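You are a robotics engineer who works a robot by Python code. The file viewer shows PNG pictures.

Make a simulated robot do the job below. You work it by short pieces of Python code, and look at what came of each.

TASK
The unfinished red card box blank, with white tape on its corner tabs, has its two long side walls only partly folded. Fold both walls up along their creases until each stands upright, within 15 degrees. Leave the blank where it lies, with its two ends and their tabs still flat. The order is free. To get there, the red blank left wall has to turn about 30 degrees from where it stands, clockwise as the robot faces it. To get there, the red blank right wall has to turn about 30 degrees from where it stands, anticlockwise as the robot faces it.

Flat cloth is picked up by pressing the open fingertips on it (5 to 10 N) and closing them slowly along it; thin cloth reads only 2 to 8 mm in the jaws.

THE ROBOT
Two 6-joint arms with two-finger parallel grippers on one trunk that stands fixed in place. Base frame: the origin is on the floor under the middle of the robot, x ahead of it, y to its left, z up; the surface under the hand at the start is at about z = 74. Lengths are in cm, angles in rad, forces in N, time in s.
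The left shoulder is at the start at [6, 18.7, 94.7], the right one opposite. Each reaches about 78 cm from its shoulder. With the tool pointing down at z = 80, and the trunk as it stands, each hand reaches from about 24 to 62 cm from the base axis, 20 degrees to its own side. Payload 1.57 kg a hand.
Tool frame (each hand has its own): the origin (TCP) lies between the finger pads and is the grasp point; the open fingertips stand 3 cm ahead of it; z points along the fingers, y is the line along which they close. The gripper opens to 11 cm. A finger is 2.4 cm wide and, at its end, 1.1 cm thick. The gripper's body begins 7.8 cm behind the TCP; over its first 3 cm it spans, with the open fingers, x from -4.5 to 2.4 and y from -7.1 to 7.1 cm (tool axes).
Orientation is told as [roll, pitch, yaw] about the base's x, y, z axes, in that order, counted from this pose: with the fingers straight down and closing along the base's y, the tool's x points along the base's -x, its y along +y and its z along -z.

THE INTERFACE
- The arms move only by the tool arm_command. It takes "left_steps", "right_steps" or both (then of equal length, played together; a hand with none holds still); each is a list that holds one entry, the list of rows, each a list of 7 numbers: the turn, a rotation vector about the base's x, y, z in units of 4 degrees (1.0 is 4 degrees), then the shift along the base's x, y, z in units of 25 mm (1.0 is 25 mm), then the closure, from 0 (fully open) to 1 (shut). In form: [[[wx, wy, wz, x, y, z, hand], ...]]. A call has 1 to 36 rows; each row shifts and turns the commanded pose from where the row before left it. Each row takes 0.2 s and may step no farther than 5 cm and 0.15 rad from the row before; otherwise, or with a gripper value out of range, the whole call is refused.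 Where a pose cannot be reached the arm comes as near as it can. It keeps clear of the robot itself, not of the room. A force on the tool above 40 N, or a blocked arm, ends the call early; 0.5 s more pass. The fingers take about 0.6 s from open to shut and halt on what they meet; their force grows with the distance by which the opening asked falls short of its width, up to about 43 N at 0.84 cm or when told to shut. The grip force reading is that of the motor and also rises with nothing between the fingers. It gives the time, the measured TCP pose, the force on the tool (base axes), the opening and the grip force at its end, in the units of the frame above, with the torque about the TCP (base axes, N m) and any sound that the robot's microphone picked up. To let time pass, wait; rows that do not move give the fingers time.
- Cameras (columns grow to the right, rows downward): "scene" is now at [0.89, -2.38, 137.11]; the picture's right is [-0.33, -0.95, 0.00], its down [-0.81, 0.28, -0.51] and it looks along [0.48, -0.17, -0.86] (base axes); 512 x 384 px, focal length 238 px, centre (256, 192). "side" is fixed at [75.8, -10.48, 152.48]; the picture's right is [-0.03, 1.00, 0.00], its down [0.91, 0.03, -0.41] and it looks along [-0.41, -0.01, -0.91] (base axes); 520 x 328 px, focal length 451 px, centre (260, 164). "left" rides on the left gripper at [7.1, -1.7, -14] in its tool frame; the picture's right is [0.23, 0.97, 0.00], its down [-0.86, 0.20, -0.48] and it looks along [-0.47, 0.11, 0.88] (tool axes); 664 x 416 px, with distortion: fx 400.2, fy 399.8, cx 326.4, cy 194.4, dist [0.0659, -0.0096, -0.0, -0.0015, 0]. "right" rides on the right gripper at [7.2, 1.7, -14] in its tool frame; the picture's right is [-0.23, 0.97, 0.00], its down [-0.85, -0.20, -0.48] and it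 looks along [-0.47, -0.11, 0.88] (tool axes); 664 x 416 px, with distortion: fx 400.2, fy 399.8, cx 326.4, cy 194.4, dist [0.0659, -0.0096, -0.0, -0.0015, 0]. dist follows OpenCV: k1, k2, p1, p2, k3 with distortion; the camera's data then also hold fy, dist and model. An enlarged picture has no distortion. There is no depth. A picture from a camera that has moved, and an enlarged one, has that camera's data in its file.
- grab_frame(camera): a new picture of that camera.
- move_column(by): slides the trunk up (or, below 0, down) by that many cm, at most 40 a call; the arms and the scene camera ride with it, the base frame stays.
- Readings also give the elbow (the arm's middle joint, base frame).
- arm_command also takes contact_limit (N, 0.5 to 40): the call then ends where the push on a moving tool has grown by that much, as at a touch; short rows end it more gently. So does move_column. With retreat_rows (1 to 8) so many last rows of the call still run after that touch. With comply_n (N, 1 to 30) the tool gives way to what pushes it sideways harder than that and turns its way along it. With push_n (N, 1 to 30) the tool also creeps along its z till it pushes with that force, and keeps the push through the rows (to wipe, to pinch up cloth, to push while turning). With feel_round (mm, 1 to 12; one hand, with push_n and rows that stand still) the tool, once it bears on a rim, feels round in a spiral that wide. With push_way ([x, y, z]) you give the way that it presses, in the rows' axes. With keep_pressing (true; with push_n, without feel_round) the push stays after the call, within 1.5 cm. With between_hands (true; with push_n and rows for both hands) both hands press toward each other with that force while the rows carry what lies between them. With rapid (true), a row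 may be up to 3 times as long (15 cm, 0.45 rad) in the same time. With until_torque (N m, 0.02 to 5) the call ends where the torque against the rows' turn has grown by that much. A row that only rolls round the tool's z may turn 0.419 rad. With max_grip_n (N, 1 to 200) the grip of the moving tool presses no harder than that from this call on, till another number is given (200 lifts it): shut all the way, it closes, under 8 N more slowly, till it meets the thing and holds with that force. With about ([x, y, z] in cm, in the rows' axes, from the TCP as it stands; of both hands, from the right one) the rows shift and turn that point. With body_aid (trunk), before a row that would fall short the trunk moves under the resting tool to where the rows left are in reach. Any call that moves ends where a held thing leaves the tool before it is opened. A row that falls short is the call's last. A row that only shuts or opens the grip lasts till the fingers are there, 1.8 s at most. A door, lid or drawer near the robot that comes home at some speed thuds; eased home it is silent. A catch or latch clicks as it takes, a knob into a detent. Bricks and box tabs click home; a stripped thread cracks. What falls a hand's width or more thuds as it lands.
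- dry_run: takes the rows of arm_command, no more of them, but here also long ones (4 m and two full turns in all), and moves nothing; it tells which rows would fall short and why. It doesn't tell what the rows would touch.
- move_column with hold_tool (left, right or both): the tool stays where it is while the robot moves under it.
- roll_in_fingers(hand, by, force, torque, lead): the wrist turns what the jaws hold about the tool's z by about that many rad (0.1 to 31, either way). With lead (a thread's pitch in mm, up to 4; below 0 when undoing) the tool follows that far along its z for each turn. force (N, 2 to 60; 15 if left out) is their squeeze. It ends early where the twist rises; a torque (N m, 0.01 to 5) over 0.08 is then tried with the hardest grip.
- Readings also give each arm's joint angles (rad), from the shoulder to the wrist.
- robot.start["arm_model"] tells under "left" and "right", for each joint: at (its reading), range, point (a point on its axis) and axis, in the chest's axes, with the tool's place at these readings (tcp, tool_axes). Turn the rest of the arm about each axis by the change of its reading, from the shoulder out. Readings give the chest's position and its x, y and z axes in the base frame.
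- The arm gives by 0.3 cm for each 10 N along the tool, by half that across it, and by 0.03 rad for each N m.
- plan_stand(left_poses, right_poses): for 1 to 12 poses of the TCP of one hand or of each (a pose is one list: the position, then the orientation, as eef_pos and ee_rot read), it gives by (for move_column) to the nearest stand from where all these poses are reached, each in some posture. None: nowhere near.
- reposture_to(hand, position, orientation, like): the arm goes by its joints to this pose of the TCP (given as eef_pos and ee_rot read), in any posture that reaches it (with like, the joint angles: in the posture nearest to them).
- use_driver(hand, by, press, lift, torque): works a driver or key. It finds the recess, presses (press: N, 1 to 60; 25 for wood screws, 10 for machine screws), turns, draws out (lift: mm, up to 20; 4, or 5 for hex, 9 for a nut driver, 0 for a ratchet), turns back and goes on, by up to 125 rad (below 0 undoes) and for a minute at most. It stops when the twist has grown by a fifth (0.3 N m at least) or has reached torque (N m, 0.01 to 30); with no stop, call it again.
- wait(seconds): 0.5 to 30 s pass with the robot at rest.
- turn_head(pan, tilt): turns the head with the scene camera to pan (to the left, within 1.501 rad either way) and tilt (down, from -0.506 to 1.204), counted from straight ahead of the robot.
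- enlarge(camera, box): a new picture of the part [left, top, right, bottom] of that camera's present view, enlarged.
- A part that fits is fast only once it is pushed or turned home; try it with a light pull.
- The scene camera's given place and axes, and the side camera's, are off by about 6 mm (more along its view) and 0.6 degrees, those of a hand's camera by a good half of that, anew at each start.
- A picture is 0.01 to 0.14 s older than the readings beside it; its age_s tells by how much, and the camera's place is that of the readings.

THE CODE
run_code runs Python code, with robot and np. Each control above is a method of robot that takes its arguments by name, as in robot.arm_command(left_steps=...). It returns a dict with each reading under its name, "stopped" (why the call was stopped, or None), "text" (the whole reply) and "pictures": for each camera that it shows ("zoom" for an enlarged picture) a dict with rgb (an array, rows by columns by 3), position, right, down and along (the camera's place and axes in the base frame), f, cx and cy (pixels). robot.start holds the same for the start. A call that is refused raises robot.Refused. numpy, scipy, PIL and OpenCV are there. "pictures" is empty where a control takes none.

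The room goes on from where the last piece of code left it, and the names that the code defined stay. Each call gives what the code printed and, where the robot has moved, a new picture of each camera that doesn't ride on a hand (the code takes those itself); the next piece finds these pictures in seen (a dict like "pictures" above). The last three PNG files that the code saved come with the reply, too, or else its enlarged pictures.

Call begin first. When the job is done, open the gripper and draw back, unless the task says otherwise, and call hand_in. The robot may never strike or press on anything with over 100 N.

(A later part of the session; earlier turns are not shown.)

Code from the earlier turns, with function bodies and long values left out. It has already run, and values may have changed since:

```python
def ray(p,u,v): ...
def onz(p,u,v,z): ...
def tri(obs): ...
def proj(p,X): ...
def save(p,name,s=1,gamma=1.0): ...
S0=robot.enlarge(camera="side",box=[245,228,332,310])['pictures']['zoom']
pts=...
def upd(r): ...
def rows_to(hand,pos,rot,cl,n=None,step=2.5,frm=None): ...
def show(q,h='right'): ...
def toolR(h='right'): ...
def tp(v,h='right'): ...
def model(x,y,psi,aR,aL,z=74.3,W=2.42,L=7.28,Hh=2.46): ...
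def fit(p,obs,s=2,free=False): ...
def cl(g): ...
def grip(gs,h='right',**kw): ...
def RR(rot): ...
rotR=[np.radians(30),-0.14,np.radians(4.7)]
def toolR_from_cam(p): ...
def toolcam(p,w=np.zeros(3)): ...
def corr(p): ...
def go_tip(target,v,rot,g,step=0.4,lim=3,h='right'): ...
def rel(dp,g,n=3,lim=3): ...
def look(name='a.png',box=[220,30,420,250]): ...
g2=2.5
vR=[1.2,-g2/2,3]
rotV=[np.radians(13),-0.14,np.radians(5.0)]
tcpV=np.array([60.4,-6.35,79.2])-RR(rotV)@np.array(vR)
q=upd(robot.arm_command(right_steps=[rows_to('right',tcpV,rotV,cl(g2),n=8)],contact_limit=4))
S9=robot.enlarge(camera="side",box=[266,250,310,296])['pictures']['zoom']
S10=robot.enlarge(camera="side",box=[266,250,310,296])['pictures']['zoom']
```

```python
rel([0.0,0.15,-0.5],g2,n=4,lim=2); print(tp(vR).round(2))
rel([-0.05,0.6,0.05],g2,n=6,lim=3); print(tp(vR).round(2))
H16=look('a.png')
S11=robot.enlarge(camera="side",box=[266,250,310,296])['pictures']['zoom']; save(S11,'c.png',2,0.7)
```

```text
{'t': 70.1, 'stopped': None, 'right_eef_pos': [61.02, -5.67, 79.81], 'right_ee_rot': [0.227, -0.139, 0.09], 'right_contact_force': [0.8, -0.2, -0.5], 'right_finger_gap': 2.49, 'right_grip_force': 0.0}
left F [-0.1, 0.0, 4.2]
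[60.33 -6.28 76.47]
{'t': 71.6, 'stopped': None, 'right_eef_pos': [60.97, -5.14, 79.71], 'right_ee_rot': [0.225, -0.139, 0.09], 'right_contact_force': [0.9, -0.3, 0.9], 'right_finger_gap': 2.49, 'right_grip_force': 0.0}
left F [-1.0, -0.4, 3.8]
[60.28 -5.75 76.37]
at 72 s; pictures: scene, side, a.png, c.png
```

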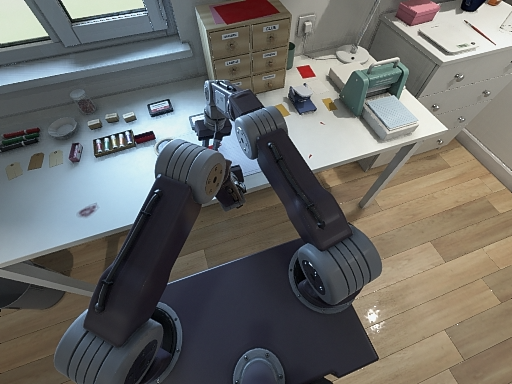

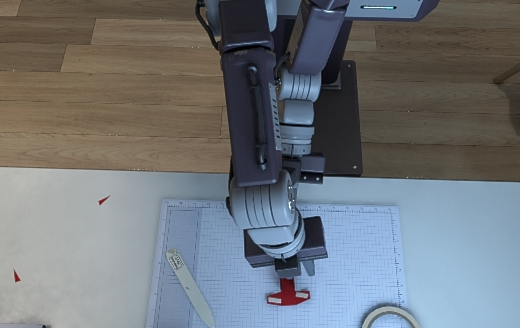

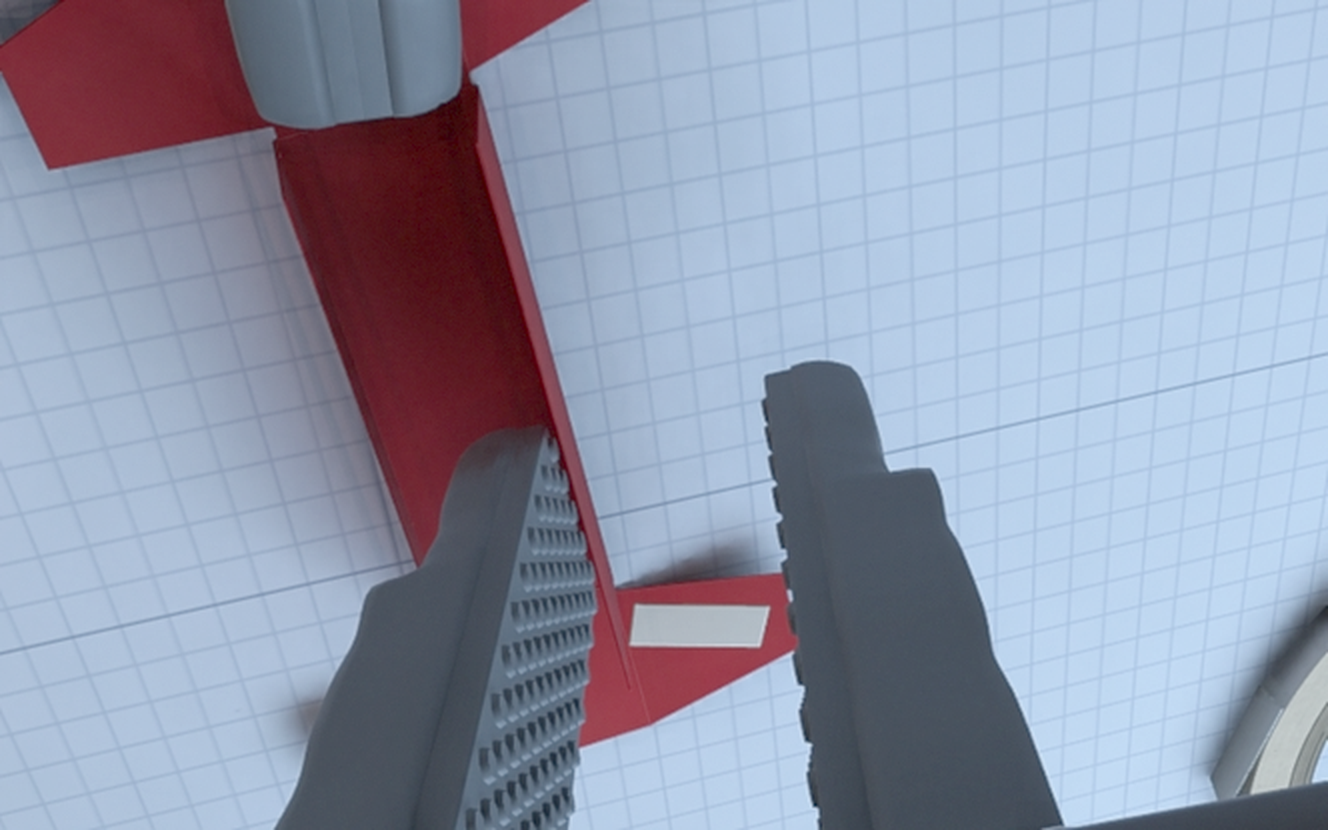

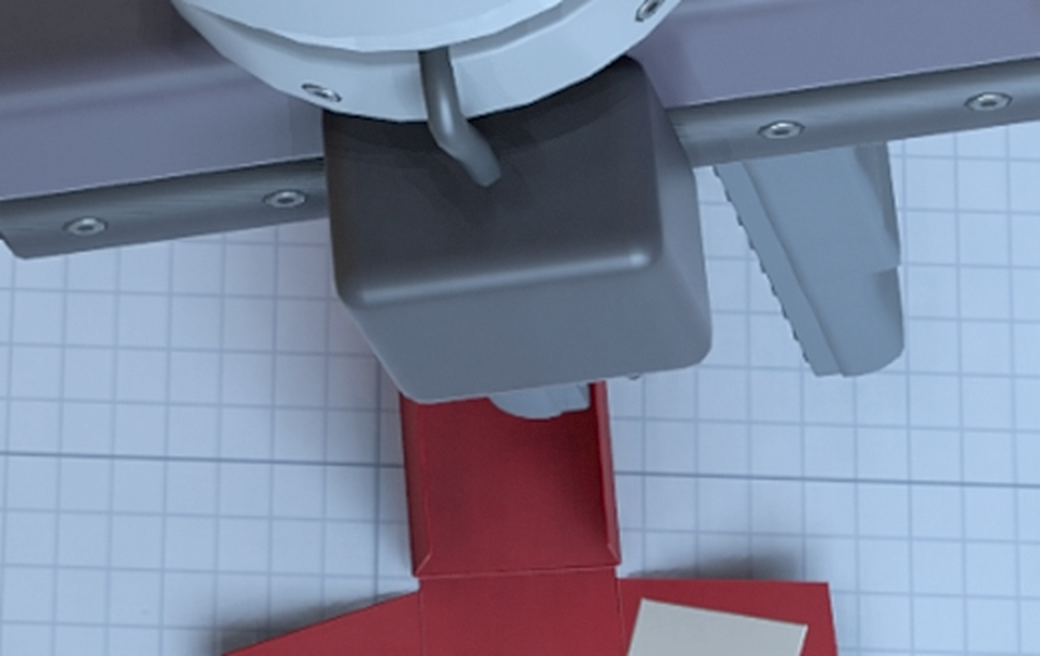

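```python
rel([-0.02,0.27,0.0],g2,n=3,lim=3); print(tp(vR).round(2))
rel([0.0,-0.45,0.1],g2,n=3,lim=3)
rel([0.0,-0.1,4.0],g2,n=6,lim=3); print(tp(vR).round(2))
q=upd(robot.arm_command(right_steps=[rows_to('right',[60.5,-12,88],rotR,cl(7),n=8)],contact_limit=6)); show(q)
S12=robot.enlarge(camera="side",box=[245,228,332,310])['pictures']['zoom']; save(S12,'c.png',2,0.7)
```

```text
{'t': 72.5, 'stopped': None, 'right_eef_pos': [60.82, -4.84, 79.73], 'right_ee_rot': [0.225, -0.139, 0.09], 'right_contact_force': [-0.4, -1.0, -0.1], 'right_finger_gap': 2.49, 'right_grip_force': 0.3}
left F [-0.3, 0.4, 5.0]
[60.13 -5.45 76.39]
{'t': 73.5, 'stopped': None, 'right_eef_pos': [60.93, -5.11, 79.77], 'right_ee_rot': [0.227, -0.139, 0.09], 'right_contact_force': [-0.4, 0.5, -0.5], 'right_finger_gap': 2.49, 'right_grip_force': 0.1}
left F [0.5, 0.1, 4.5]
{'t': 75.6, 'stopped': None, 'right_eef_pos': [61.06, -5.47, 83.72], 'right_ee_rot': [0.227, -0.139, 0.09], 'right_contact_force': [-0.1, -0.5, -0.7], 'right_finger_gap': 2.49, 'right_grip_force': 0.0}
left F [-0.1, 0.1, 4.5]
[60.37 -6.08 80.38]
{'t': 79.3, 'stopped': None, 'right_eef_pos': [60.27, -11.84, 88.09], 'right_ee_rot': [0.527, -0.146, 0.08], 'right_contact_force': [-0.8, 0.1, -0.1], 'right_finger_gap': 7.05, 'right_grip_force': 0.0}
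at 79 s; pictures: scene, side, c.png
```

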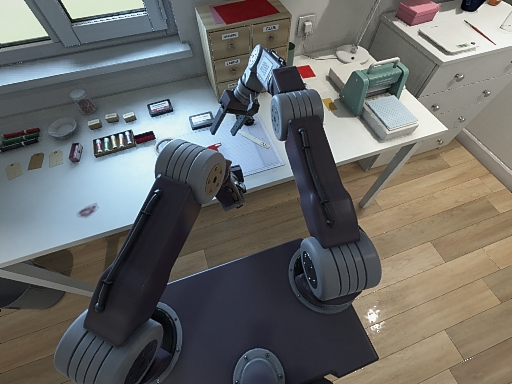

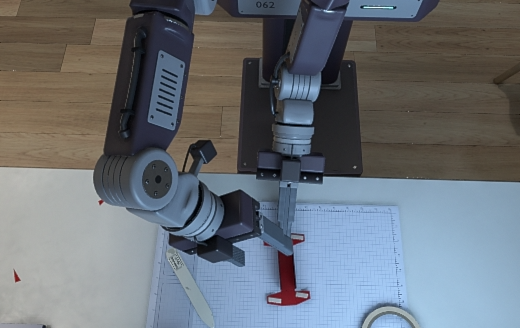

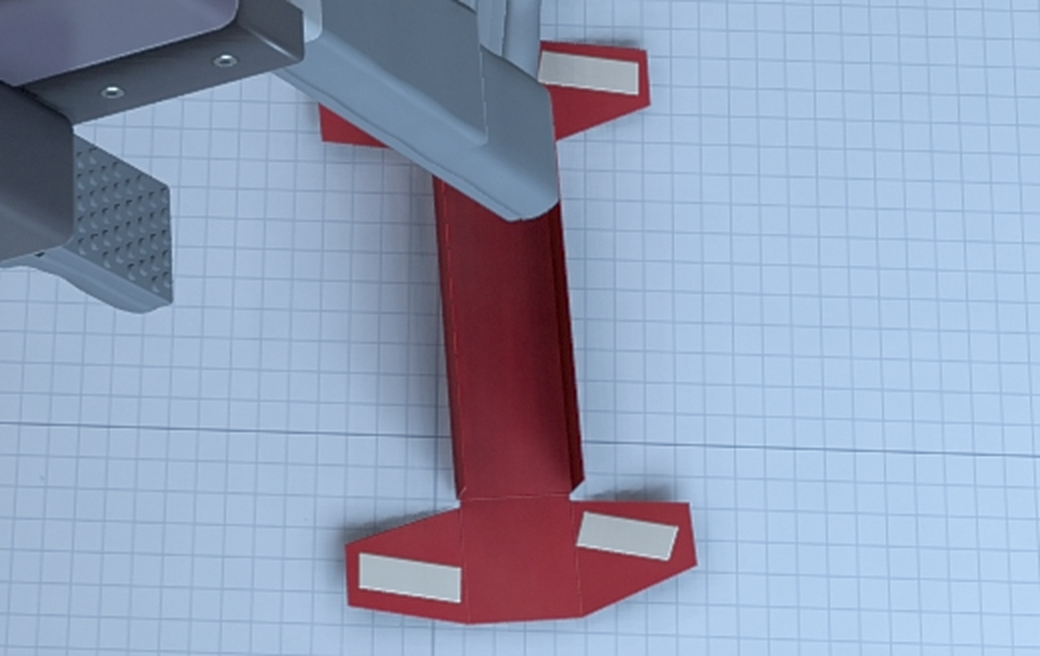

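```python
q=upd(robot.arm_command(left_steps=[[[0,0,0,-0.05/2.5,0,0.3/2.5,1.0]]*3+[[0,0,0,-0.6/2.5,0,0.6/2.5,1.0]]*4])); show(q,'left')
q=upd(robot.arm_command(left_steps=[[[0,0,0,-0.3/2.5,0,0.2/2.5,c] for c in (0.8,0.6,0.4,0.2,0.0)]])); show(q,'left')
q=upd(robot.arm_command(right_steps=[rows_to('right',[50,-26,98],[0,0,0],0.0,n=12)])); show(q)
q=upd(robot.wait(seconds=3))
L4=robot.enlarge(camera='left',box=[250,20,450,180])['pictures']['zoom']; save(L4,'a.png',2,0.6)
S13=robot.enlarge(camera="side",box=[245,228,332,310])['pictures']['zoom']; save(S13,'c.png',2,0.7)
```

```text
{'t': 81.1, 'stopped': None, 'left_eef_pos': [50.75, -7.02, 80.08], 'left_ee_rot': [-0.014, -0.999, -0.039], 'left_contact_force': [0.0, 0.2, 1.0], 'left_finger_gap': 0.01, 'left_grip_force': 33.1}
{'t': 82.4, 'stopped': None, 'left_eef_pos': [49.25, -6.96, 80.91], 'left_ee_rot': [-0.01, -0.998, -0.043], 'left_contact_force': [0.5, -0.3, 0.2], 'left_finger_gap': 11.0, 'left_grip_force': 0.0}
{'t': 85.4, 'stopped': None, 'right_eef_pos': [49.93, -26.04, 97.84], 'right_ee_rot': [0.002, 0.005, 0.005], 'right_contact_force': [0.4, 0.3, -1.0], 'right_finger_gap': 11.0, 'right_grip_force': 0.2}
at 88 s; pictures: scene, side, a.png, c.png
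```

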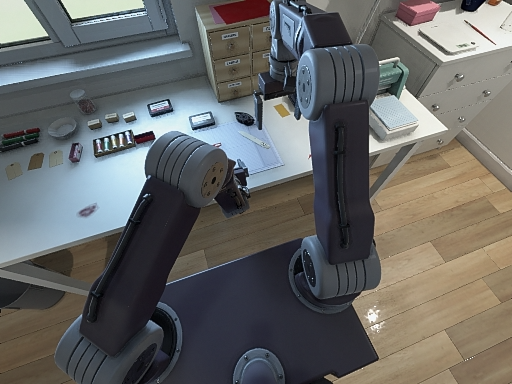

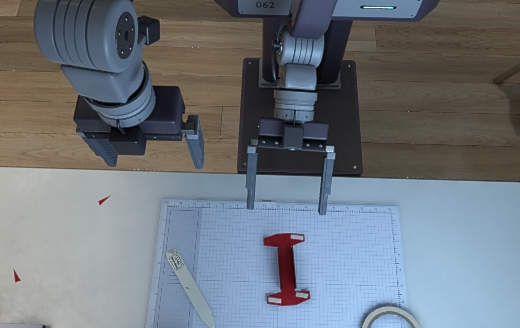

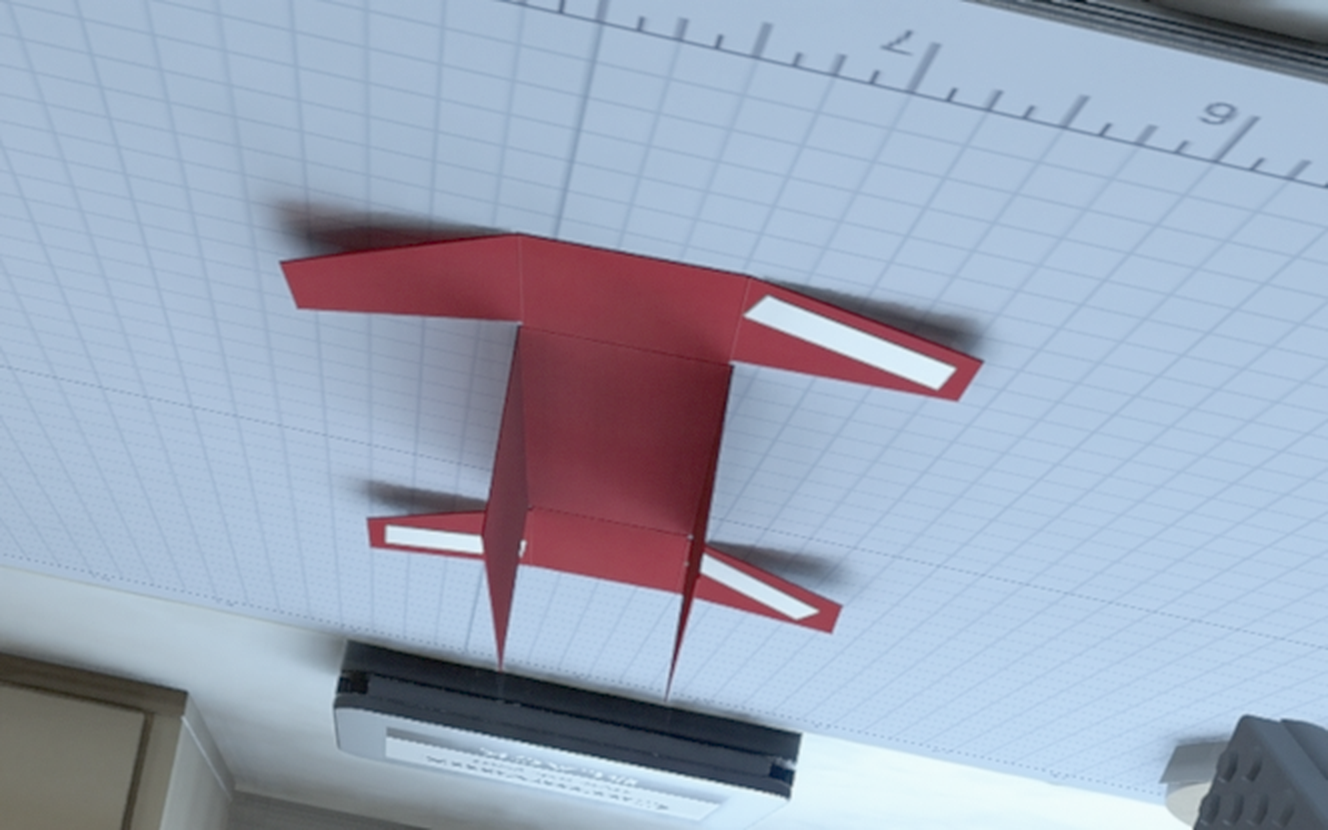

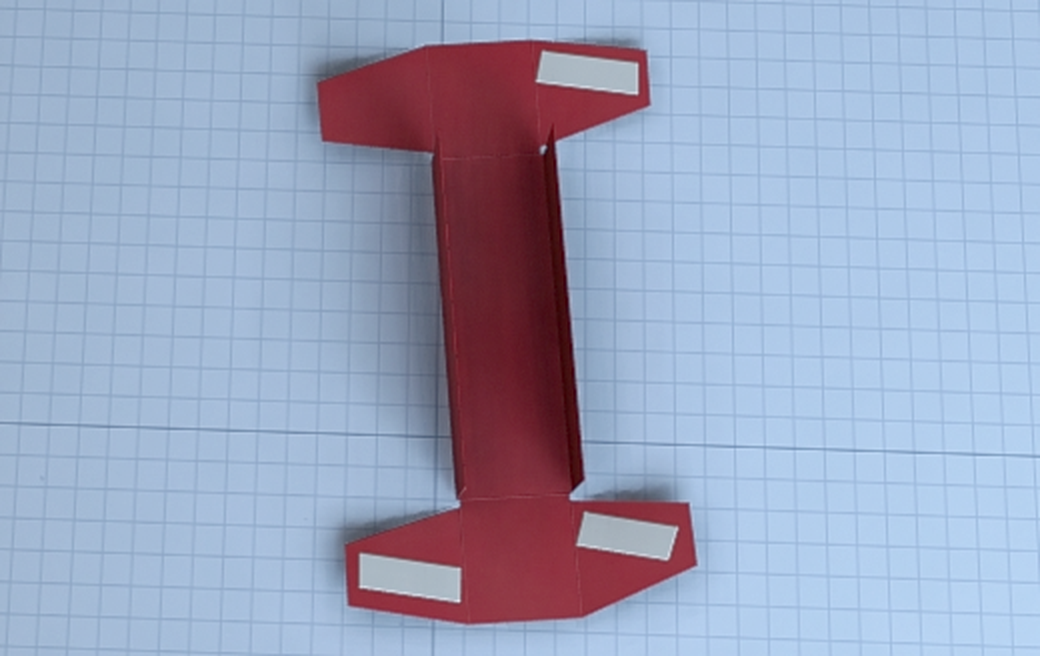

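```python
oL=dict(bNR=(519,326),bNL=(732,366),bFR=(530,508),bFL=(690,537),tNR=(483,541),tFR=(501,672),tFL=(667,702))
fit(L4,oL,free=True)
oS=dict(bNR=(433,157),bNL=(544,153),bFR=(459,498),bFL=(572,493),tNR=(439,128),tFR=(466,485),tNL=(553,123),tFL=(584,480))
fit(S13,oS)
oS0={k:a for k,(a,b) in pts.items() if k[0] in 'bt' and len(k)==3}
fit(S0,oS0)
c=rows_to('left',[47,8,98],[0,0,0],0.0,n=16)
t=robot.dry_run(left_steps=[c])['text'];print(t)
if 'every row' in t:
    q=upd(robot.arm_command(left_steps=[c])); show(q,'left')
q=upd(robot.wait(seconds=5))
S14=robot.enlarge(camera="side",box=[245,228,332,310])['pictures']['zoom']; save(S14,'c.png',2,0.7)
C1=robot.enlarge(camera="scene",box=[187,133,247,178])['pictures']['zoom']; save(C1,'b.png',2,0.7)
```

```text
centre [60.32 -6.58] yaw 4.8 wallR 91.8 wallL 87.2 [2.42 7.36 2.49] rms 0.72
centre [60.62 -6.41] yaw 4.8 wallR 90.9 wallL 88.9 [] rms 1.99
centre [60.6  -6.45] yaw 4.2 wallR 59.5 wallL 59.3 [] rms 1.81
every row is in reach
{'t': 92.0, 'stopped': None, 'left_eef_pos': [47.05, 8.09, 98.29], 'left_ee_rot': [-0.002, 0.002, 0.005], 'left_contact_force': [0.8, -0.1, -0.5], 'left_finger_gap': 11.0, 'left_grip_force': 0.1}
at 97 s; pictures: scene, side, c.png, b.png
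```

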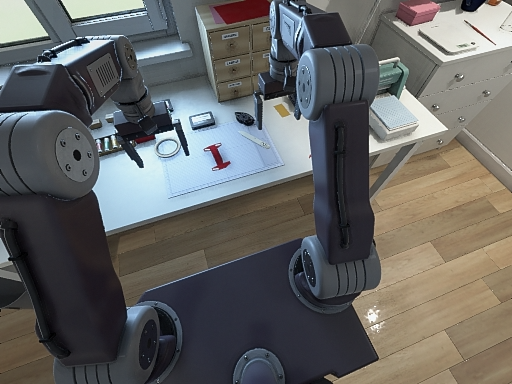

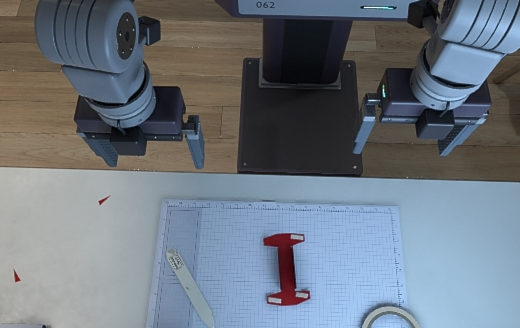

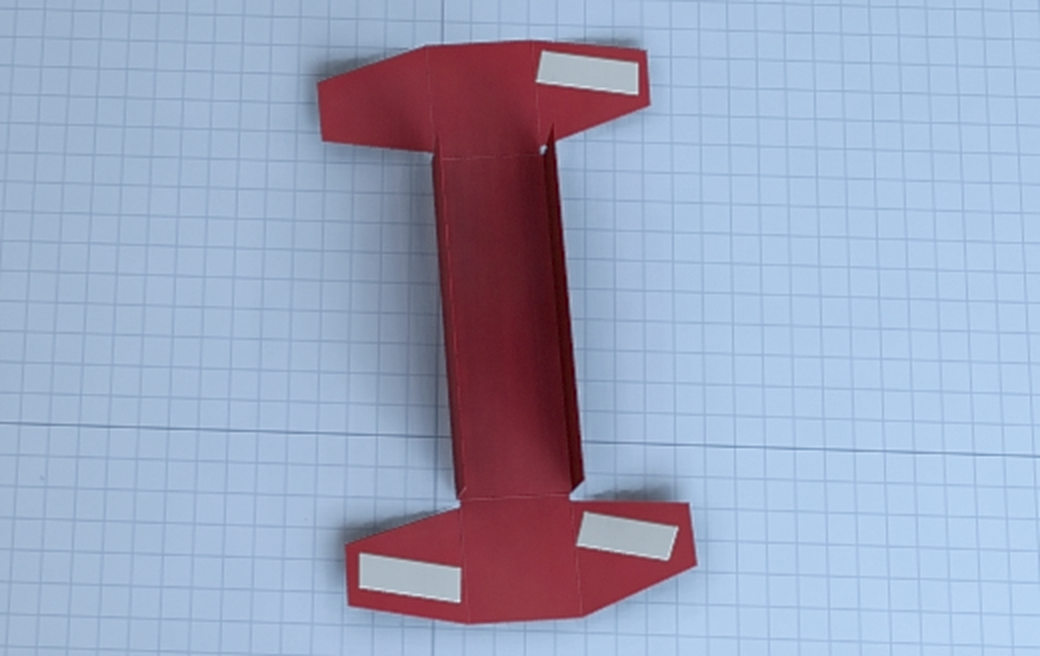

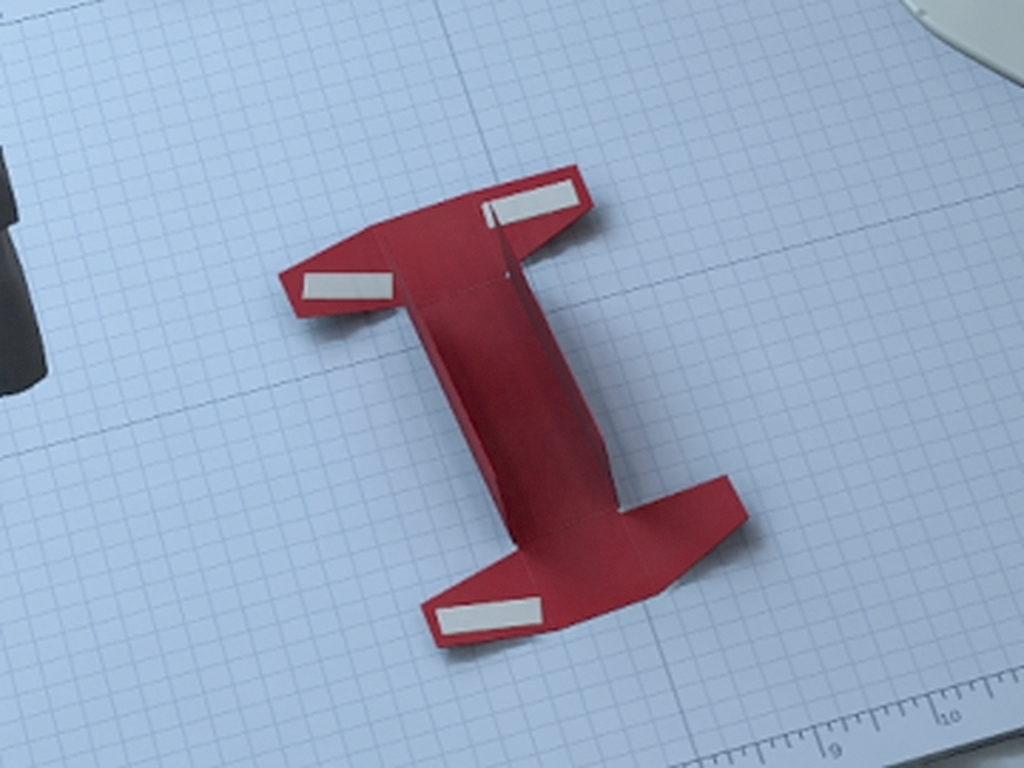

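Request:
hand_in()

```text
Handed in.
```

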